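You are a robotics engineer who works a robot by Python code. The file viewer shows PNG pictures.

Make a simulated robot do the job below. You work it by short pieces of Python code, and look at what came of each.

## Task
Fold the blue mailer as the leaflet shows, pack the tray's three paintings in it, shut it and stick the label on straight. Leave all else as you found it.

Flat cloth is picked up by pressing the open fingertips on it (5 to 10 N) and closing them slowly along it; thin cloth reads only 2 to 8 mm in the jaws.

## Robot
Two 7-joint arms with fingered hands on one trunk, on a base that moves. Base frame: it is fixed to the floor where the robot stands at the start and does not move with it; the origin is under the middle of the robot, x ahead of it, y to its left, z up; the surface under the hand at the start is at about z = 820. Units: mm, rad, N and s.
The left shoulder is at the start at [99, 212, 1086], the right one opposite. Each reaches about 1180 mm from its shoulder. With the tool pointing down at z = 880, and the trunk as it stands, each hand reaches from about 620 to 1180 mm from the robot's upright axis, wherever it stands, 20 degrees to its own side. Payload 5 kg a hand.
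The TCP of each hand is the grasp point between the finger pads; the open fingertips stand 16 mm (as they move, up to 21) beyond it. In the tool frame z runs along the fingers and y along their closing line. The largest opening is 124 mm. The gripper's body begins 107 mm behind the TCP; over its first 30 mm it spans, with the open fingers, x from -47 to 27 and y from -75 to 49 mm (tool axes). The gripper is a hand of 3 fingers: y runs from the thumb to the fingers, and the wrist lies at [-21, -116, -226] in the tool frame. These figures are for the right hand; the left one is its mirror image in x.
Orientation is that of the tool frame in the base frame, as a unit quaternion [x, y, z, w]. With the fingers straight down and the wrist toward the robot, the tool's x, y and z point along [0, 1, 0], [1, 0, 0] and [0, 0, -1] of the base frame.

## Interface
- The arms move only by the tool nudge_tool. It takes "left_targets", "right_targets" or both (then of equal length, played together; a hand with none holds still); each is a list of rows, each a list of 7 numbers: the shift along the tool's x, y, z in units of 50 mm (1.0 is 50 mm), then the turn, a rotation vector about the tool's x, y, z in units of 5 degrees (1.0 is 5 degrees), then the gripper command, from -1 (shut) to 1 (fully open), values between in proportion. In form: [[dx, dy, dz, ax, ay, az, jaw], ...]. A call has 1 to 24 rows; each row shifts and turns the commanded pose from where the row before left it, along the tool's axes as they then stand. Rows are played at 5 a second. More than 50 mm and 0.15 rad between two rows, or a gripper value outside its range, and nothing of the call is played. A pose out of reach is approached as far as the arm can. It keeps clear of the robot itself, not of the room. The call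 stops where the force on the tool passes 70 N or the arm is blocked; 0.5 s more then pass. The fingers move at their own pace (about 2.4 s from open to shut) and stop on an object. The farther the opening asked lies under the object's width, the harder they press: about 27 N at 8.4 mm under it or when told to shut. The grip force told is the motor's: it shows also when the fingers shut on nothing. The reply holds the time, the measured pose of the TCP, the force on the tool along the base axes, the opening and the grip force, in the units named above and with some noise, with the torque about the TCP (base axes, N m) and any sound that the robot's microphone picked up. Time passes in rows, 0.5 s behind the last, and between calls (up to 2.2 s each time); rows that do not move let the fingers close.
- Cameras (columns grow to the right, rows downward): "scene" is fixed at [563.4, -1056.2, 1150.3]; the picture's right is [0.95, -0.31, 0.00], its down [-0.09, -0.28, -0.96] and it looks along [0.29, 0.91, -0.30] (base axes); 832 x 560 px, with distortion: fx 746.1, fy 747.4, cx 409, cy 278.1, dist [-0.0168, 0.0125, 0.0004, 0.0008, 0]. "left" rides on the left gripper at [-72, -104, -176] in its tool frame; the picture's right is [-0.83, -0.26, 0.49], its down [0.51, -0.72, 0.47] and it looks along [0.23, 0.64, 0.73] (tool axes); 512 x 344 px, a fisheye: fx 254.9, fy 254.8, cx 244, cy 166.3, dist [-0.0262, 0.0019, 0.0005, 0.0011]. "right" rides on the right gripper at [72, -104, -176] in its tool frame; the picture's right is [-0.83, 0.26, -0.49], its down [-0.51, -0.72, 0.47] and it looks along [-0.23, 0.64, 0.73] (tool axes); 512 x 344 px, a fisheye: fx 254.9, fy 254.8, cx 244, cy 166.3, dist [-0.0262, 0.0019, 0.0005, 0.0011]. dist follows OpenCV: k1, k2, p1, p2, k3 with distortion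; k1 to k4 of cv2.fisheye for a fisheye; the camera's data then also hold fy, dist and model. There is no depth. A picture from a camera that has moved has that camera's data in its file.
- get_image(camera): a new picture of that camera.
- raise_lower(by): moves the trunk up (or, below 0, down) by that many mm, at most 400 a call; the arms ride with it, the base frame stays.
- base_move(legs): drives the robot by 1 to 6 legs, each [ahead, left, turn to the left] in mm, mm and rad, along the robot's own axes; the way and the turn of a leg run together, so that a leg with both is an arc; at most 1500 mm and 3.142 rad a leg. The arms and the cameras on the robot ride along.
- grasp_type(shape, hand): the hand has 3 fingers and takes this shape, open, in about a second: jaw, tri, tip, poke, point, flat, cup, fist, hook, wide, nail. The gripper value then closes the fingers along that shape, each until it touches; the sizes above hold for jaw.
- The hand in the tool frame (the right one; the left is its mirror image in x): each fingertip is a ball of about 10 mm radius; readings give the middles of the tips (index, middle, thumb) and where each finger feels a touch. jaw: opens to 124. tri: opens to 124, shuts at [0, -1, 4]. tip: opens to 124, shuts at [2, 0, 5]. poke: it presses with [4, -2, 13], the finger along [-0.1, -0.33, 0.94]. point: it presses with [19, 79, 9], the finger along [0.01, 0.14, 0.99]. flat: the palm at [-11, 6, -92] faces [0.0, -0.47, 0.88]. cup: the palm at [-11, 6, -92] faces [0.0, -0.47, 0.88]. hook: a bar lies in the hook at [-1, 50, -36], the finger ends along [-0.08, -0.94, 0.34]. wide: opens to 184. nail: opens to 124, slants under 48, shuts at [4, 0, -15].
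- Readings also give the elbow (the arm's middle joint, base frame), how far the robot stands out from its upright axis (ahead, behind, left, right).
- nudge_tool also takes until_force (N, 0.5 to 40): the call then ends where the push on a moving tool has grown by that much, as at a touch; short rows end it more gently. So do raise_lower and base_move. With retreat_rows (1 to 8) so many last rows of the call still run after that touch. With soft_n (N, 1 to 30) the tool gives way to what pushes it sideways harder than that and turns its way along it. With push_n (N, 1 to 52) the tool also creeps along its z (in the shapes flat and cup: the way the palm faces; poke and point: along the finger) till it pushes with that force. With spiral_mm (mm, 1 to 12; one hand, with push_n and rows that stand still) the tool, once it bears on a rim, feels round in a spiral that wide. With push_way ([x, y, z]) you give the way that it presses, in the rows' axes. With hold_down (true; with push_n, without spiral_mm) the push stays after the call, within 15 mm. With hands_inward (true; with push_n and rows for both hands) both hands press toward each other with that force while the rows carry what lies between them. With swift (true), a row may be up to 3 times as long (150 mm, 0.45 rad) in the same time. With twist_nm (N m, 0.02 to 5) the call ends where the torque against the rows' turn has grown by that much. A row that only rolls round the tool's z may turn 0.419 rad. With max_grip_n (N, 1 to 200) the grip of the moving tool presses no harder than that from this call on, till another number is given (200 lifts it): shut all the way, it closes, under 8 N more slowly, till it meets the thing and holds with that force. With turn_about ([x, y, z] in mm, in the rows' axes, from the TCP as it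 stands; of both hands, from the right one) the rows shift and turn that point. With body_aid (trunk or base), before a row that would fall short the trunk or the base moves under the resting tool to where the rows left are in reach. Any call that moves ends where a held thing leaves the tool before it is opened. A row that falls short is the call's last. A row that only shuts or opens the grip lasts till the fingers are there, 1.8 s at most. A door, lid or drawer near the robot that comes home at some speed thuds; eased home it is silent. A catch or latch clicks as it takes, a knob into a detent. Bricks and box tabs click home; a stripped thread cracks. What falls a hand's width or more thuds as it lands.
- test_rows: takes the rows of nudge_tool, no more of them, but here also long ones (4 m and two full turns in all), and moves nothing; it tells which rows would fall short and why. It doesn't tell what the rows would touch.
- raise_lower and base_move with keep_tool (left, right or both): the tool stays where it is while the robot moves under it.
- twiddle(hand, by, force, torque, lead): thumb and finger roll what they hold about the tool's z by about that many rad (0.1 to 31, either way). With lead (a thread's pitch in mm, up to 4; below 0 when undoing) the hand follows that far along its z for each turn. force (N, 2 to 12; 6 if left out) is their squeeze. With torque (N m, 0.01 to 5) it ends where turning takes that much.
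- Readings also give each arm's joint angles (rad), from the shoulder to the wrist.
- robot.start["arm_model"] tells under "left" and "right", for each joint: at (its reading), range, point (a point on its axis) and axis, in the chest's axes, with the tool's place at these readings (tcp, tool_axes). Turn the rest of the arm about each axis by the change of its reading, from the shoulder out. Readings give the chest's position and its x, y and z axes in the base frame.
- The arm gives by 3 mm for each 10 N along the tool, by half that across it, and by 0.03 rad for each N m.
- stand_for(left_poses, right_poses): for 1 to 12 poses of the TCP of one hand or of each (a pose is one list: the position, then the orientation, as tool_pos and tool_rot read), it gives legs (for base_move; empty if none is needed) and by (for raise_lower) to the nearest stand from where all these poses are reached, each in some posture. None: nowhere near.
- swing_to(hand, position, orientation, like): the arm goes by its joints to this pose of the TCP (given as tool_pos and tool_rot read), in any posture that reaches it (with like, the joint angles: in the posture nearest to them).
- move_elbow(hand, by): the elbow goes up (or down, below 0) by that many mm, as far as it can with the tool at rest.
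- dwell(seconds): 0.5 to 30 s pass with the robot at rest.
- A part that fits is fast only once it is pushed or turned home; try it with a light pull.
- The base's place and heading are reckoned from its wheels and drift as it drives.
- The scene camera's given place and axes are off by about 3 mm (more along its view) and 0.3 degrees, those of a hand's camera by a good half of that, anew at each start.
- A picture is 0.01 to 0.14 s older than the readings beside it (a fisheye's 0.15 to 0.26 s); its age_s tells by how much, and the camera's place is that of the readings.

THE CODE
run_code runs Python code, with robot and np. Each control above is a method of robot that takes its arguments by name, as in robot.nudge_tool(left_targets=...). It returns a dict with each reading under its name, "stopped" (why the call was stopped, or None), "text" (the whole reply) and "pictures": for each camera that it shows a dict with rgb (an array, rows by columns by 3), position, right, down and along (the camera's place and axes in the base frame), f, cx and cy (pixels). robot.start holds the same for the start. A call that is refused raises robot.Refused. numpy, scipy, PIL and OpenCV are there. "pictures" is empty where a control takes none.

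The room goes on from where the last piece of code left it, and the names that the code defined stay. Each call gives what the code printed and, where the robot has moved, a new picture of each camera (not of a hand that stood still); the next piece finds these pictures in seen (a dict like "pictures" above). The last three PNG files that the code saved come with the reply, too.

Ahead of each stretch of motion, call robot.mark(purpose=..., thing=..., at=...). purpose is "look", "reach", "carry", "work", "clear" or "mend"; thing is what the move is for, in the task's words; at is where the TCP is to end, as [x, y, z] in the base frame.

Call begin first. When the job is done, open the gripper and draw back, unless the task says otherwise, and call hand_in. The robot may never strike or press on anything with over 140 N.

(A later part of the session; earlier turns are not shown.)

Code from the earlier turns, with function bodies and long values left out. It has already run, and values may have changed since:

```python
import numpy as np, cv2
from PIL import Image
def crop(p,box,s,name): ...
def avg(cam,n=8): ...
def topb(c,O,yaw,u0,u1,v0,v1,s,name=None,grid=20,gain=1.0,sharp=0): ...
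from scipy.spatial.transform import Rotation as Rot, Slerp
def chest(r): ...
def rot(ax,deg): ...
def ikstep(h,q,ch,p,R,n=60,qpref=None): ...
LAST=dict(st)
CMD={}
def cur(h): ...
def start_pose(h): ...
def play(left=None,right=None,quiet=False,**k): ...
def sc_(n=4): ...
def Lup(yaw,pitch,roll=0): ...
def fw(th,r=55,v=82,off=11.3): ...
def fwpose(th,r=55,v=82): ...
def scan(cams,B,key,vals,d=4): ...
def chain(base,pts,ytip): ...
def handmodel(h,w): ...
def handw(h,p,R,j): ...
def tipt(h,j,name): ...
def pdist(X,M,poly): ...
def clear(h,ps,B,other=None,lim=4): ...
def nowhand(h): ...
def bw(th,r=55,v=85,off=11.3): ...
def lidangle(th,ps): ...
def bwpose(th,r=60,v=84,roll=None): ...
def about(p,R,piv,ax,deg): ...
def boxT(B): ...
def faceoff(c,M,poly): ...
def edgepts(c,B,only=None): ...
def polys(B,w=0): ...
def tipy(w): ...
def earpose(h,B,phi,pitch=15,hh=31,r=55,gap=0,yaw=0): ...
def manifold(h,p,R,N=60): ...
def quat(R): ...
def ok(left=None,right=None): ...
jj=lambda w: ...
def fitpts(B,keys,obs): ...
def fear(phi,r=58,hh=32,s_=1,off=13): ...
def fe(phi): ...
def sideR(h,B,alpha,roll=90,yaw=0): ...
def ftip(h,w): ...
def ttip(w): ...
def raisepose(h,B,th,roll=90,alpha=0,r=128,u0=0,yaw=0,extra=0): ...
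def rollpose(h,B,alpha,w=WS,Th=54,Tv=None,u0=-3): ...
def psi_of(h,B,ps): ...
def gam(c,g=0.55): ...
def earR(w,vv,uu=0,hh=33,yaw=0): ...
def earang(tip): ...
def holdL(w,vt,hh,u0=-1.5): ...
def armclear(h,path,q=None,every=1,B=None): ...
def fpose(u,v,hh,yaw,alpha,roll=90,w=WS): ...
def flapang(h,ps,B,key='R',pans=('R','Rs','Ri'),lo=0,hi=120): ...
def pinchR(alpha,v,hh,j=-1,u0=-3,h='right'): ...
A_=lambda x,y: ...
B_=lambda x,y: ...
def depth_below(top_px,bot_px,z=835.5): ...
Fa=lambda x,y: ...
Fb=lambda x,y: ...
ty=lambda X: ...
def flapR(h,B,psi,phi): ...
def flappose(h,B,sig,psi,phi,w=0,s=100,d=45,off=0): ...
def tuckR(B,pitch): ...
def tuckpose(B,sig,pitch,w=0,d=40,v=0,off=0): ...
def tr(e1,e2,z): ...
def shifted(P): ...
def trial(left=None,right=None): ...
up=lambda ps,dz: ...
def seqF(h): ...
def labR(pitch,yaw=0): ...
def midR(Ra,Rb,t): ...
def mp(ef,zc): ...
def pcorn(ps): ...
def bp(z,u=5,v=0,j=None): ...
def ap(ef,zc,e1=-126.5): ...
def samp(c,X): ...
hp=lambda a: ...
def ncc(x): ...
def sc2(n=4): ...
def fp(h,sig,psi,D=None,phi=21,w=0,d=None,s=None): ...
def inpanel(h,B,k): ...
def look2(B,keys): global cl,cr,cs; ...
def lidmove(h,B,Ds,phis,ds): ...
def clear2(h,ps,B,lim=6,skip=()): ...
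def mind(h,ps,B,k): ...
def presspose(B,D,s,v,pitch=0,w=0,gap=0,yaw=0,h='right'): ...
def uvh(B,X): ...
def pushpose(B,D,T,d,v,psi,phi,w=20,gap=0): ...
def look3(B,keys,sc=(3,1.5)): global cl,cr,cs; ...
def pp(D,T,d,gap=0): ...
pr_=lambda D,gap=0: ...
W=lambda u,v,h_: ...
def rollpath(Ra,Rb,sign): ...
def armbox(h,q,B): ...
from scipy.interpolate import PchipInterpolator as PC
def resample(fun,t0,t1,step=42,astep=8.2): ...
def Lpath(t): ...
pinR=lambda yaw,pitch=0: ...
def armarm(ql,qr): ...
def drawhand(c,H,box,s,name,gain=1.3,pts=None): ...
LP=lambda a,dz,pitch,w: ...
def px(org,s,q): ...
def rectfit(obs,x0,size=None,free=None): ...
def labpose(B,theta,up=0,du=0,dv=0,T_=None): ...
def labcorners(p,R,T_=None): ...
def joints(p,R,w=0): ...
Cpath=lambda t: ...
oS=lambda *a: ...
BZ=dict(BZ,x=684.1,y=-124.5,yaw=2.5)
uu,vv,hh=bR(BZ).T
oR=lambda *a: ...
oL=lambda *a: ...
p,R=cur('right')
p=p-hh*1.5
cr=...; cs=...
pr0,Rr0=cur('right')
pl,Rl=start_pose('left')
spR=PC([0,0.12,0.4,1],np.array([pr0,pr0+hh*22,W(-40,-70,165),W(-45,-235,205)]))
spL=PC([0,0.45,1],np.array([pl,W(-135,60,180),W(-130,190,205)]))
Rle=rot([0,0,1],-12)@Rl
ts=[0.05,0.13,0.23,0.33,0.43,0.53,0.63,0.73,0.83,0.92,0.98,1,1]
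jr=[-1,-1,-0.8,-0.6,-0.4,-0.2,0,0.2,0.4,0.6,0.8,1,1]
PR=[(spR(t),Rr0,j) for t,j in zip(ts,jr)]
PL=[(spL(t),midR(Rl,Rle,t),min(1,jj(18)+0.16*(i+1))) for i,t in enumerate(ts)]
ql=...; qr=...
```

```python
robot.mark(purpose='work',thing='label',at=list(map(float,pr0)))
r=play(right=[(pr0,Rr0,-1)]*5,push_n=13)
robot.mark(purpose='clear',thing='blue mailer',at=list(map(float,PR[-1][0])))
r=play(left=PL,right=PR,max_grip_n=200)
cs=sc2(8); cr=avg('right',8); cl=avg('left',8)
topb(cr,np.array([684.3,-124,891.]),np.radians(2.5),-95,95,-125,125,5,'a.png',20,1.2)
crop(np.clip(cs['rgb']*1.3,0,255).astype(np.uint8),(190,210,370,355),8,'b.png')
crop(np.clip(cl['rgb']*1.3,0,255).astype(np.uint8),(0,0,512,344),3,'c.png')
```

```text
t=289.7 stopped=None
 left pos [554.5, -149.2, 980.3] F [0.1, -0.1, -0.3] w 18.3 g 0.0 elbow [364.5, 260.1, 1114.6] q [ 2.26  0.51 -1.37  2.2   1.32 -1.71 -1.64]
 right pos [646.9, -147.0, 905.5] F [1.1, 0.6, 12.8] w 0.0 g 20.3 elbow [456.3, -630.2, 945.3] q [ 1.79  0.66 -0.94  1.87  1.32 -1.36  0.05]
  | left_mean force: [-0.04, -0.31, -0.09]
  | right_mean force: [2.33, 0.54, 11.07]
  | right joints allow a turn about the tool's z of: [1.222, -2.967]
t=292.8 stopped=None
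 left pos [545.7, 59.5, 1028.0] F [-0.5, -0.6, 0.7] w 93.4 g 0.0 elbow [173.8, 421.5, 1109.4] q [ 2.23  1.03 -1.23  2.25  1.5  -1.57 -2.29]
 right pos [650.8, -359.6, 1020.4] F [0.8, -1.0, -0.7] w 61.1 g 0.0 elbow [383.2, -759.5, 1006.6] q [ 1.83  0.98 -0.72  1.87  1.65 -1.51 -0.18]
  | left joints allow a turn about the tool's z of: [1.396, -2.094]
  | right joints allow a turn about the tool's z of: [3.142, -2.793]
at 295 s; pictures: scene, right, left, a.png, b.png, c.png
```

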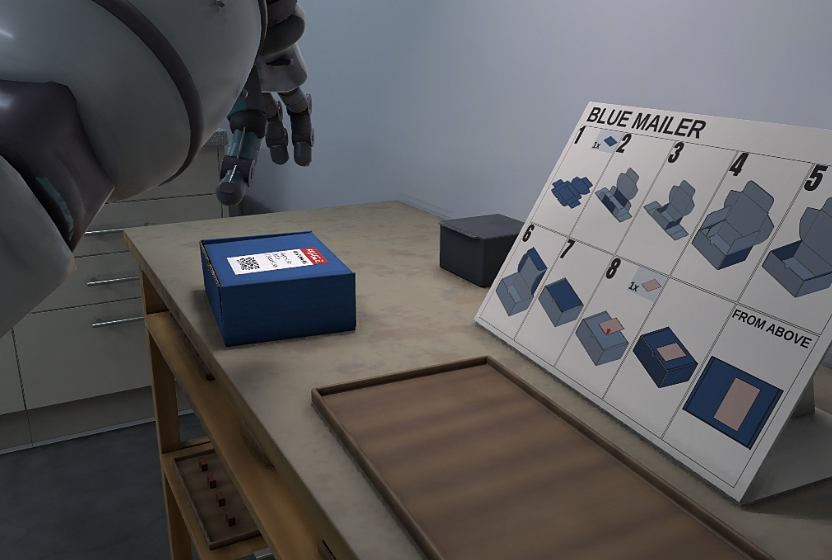

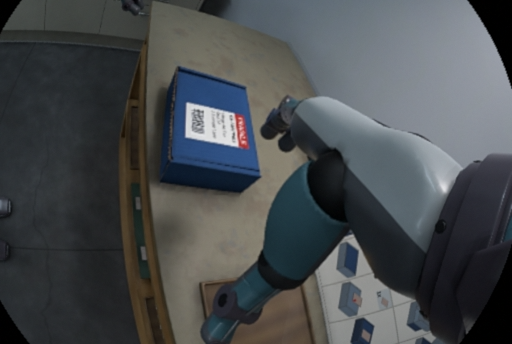

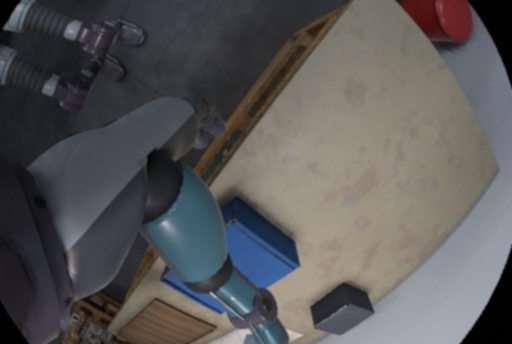

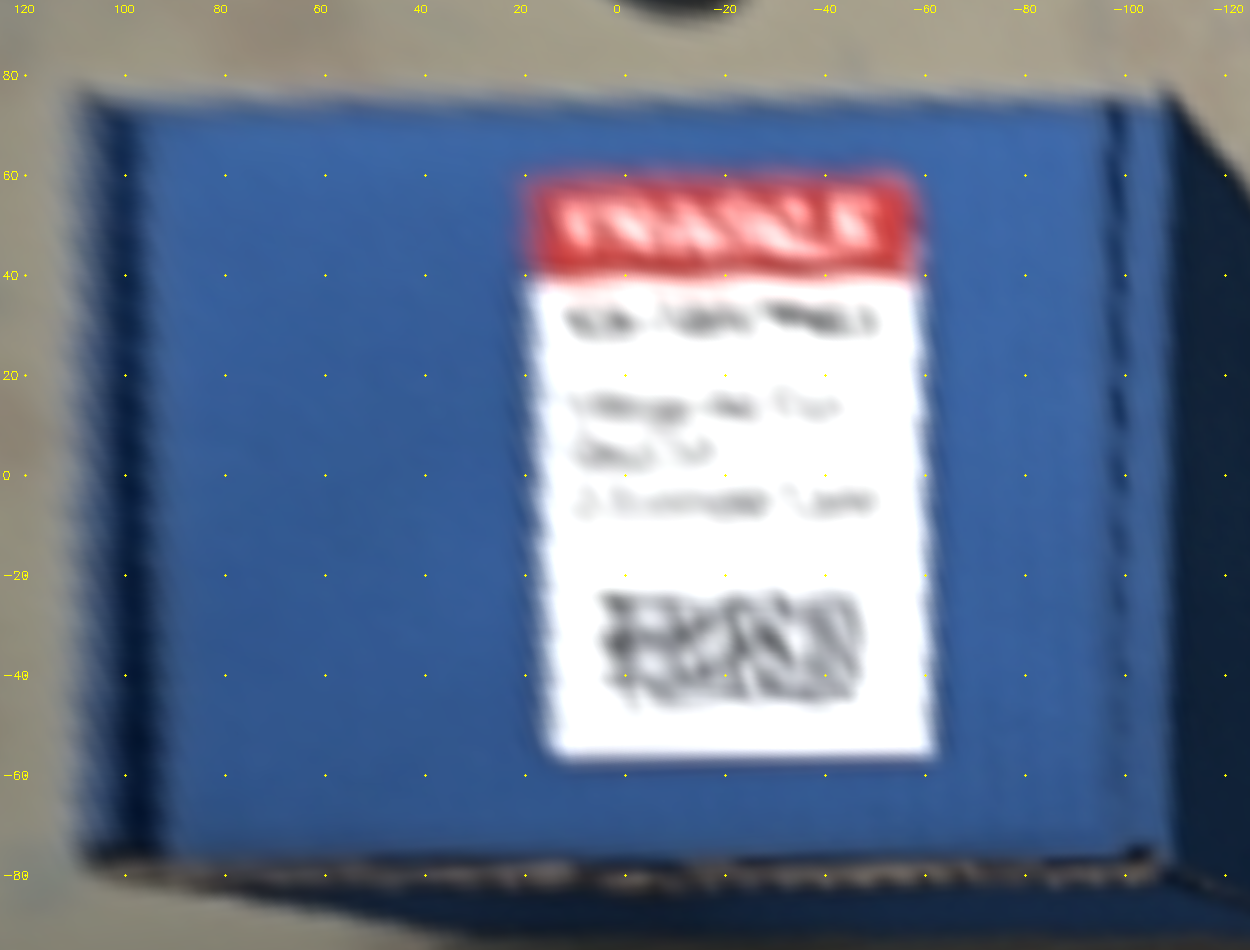

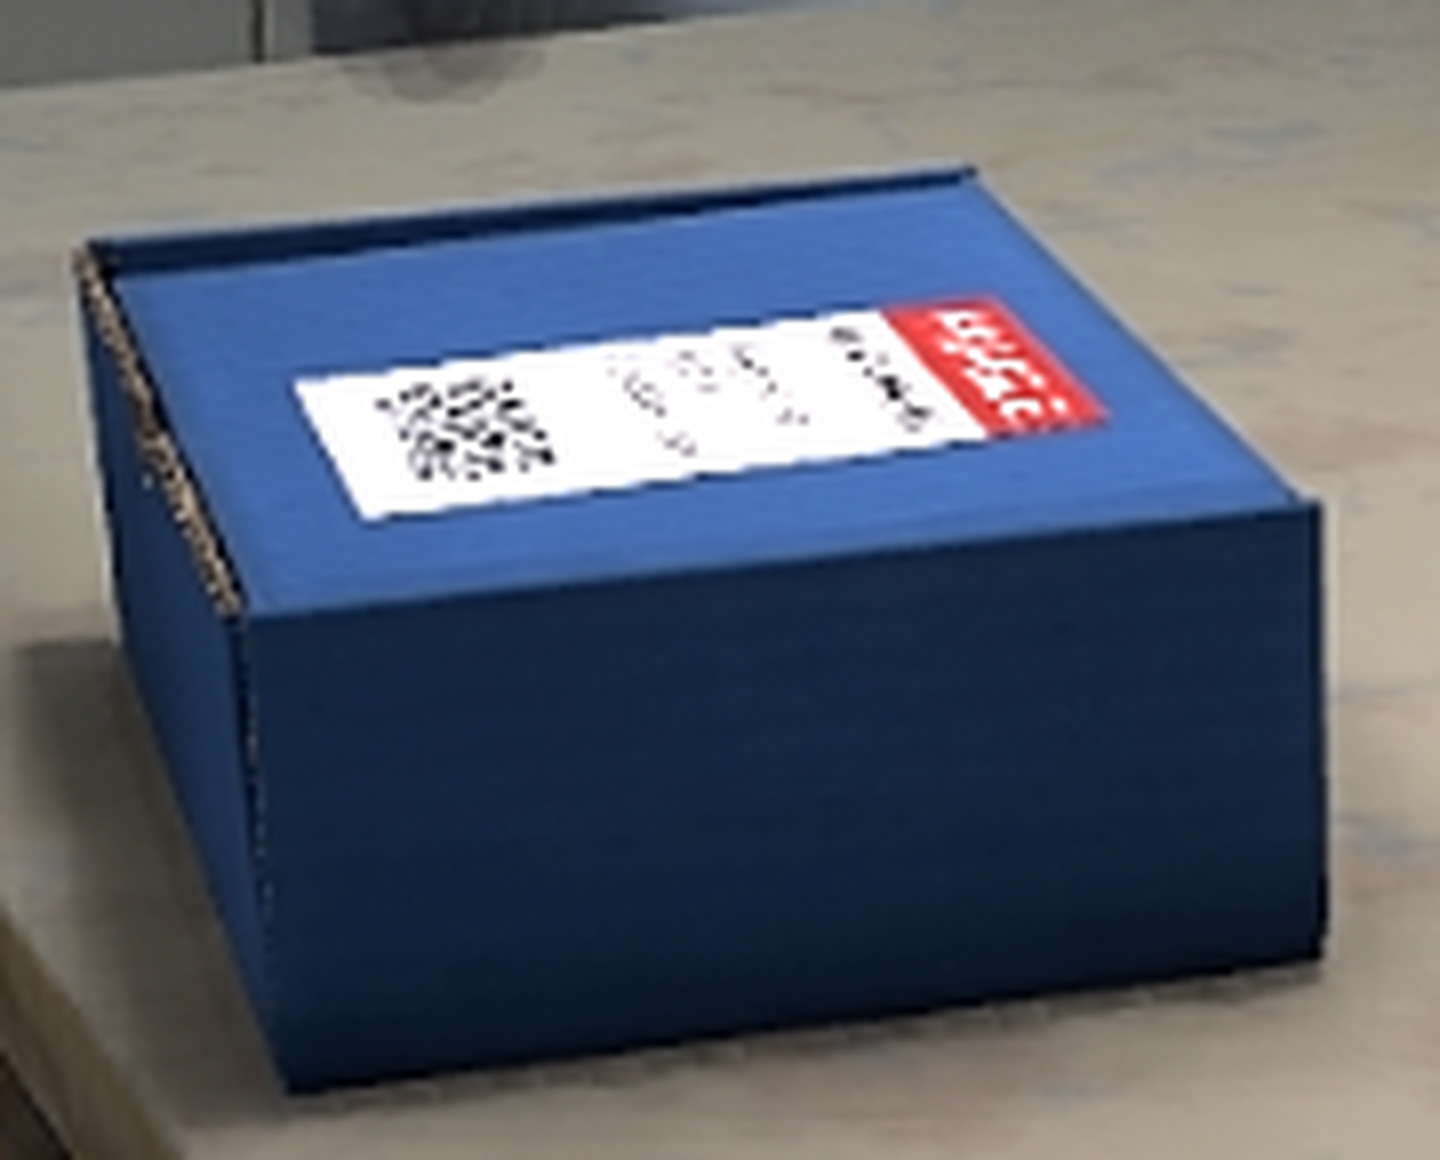

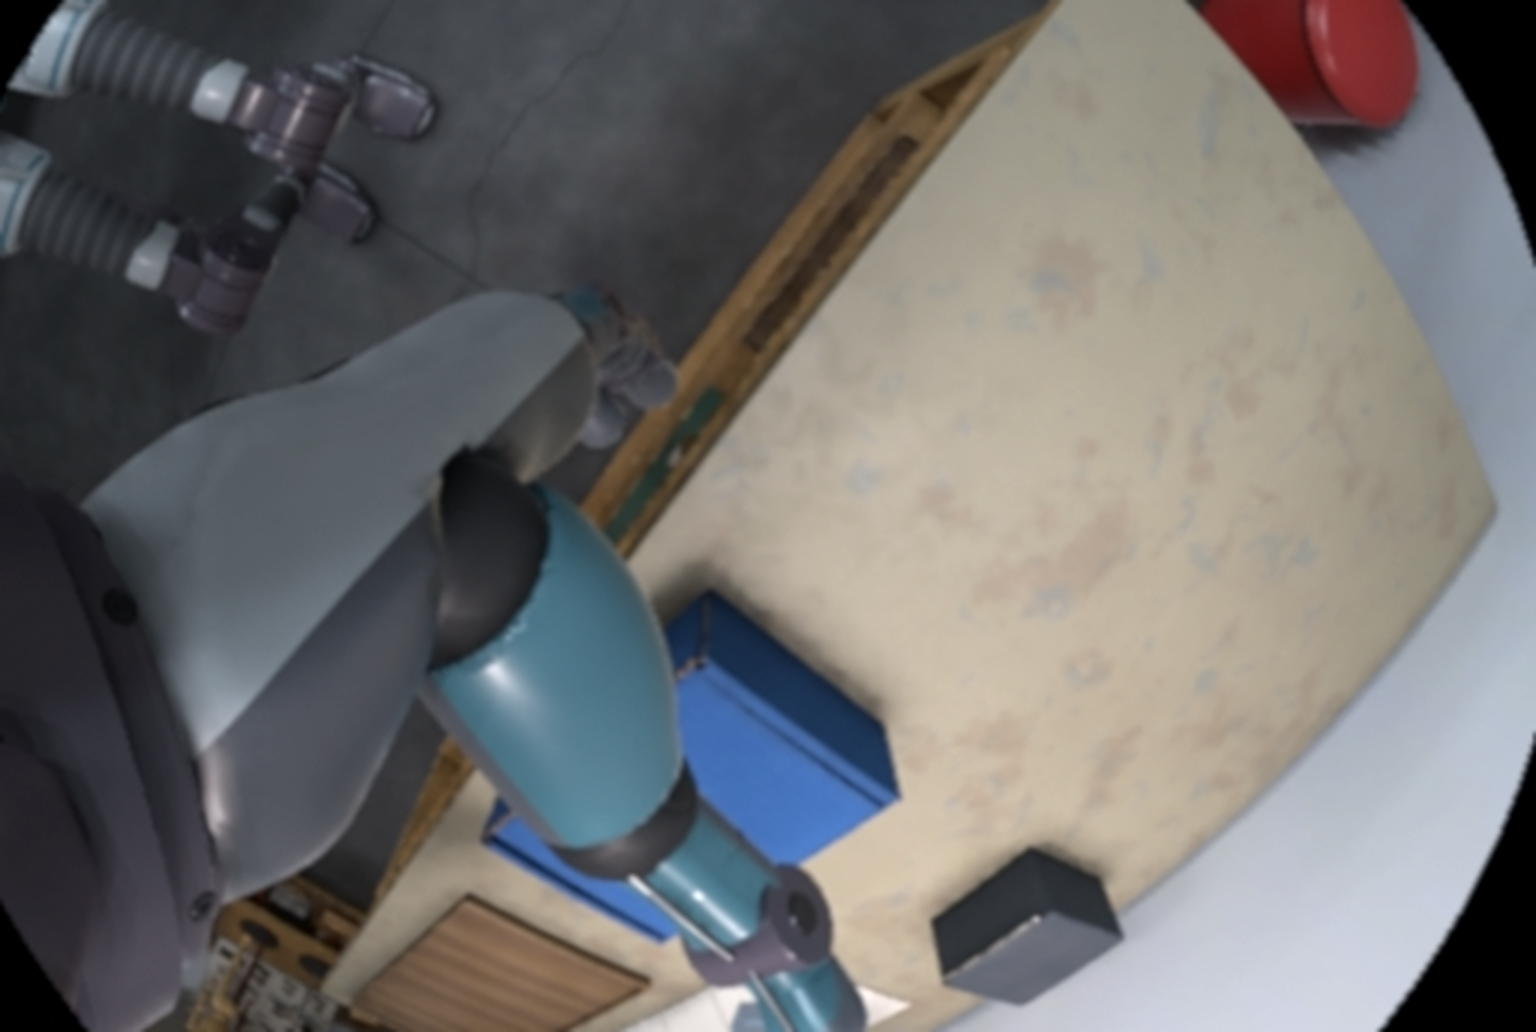

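```python
cs=sc2(8); cr=avg('right',8)
a=robot.start['pictures']['scene']['rgb']
Image.fromarray(np.clip(np.vstack([a,cs['rgb']])*1.4,0,255).astype(np.uint8)).save('a.png')
g0=cv2.cvtColor(a,cv2.COLOR_RGB2GRAY).astype(float); g1=cv2.cvtColor(cs['rgb'],cv2.COLOR_RGB2GRAY).astype(float); g1*=np.median(g0[150:400,560:800])/np.median(g1[150:400,560:800])
Image.fromarray(np.clip(np.dstack([g0,g1,g1])*1.8,0,255).astype(np.uint8)).resize((1664,1120)).save('b.png')
crop(np.clip(cr['rgb']*1.3,0,255).astype(np.uint8),(150,55,275,200),9,'c.png')
```

```text
at 295 s; pictures: a.png, b.png, c.png
```

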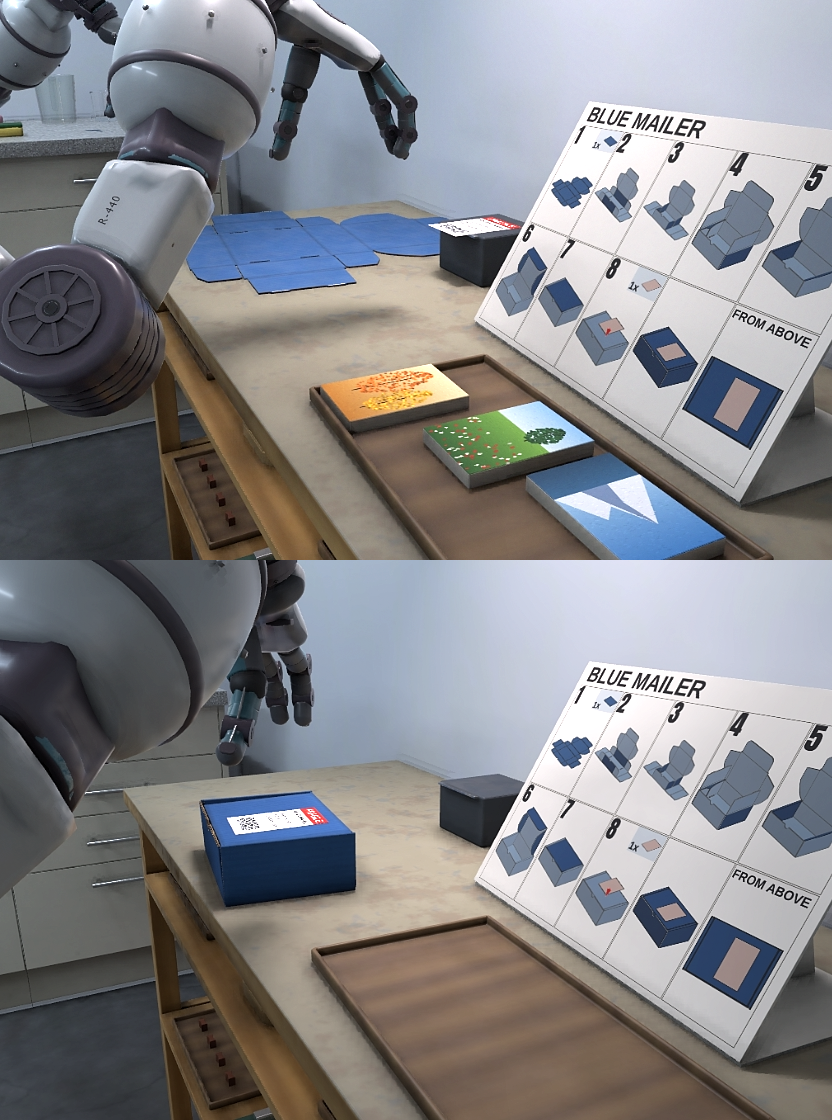

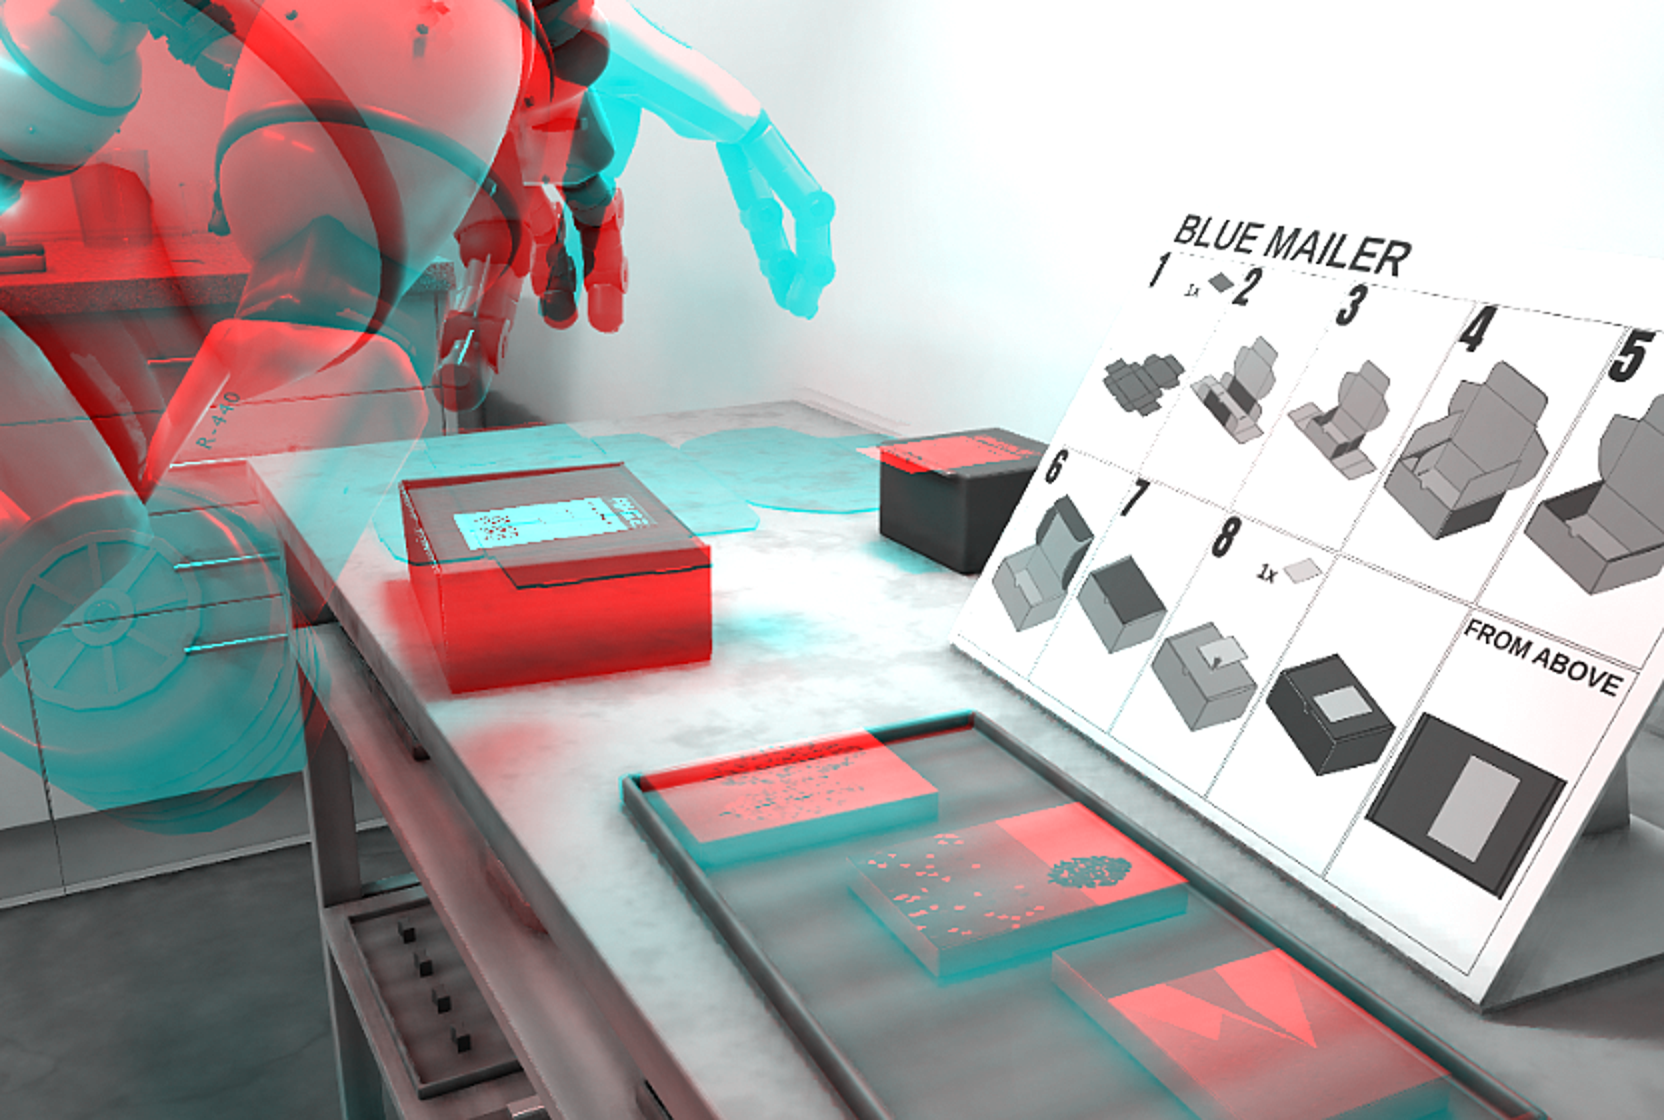

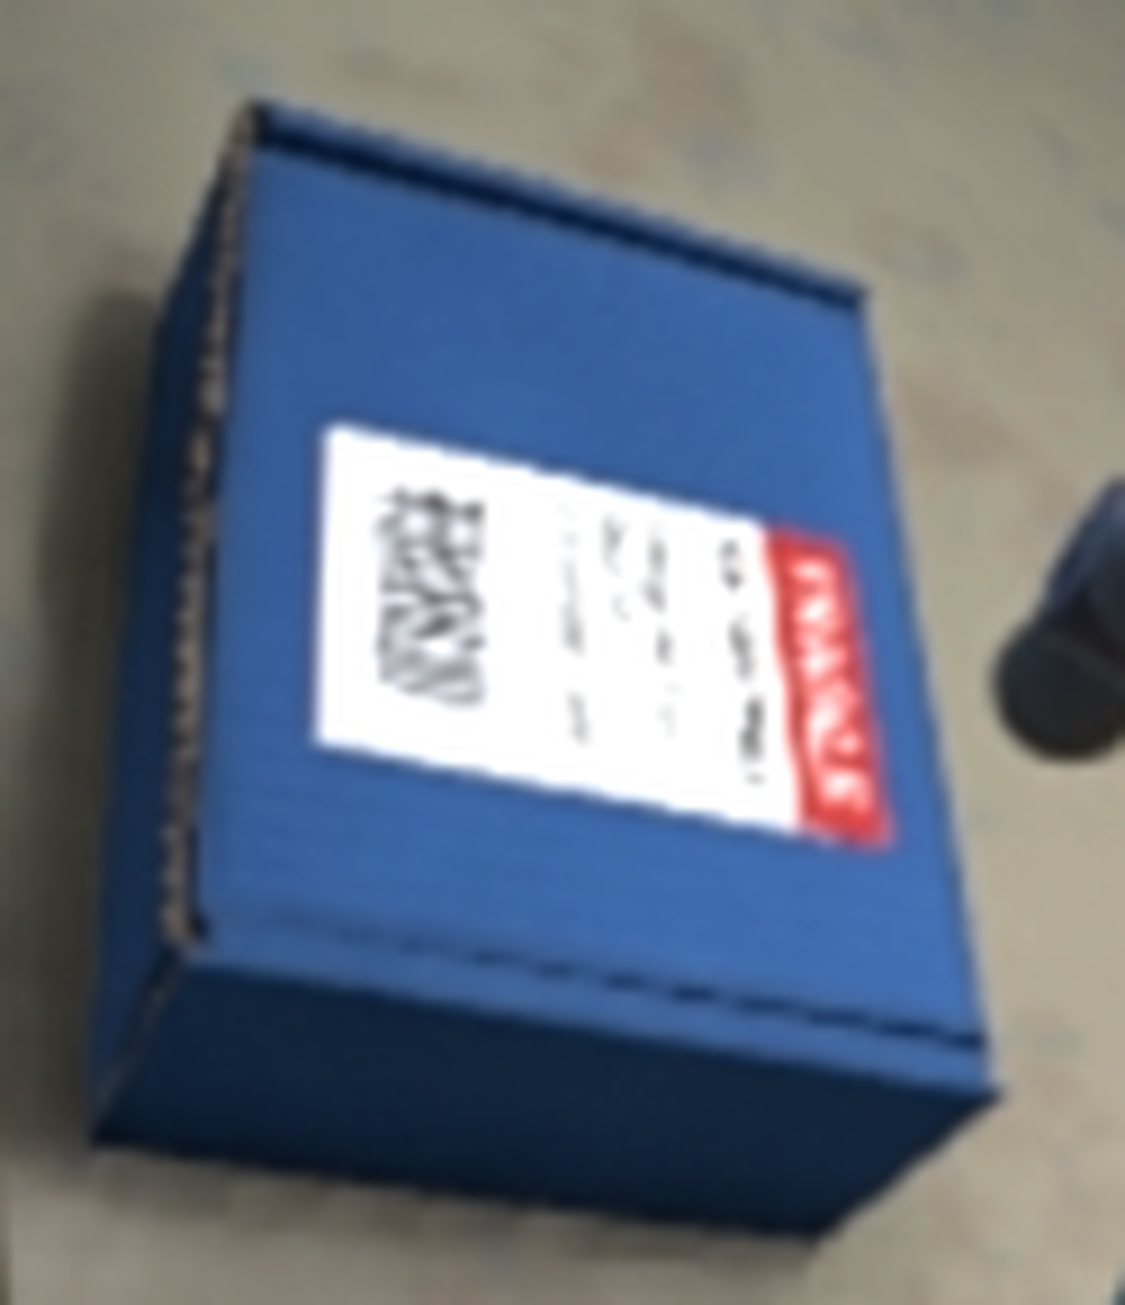

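Request:
hand_in()

```text
Handed in.
```

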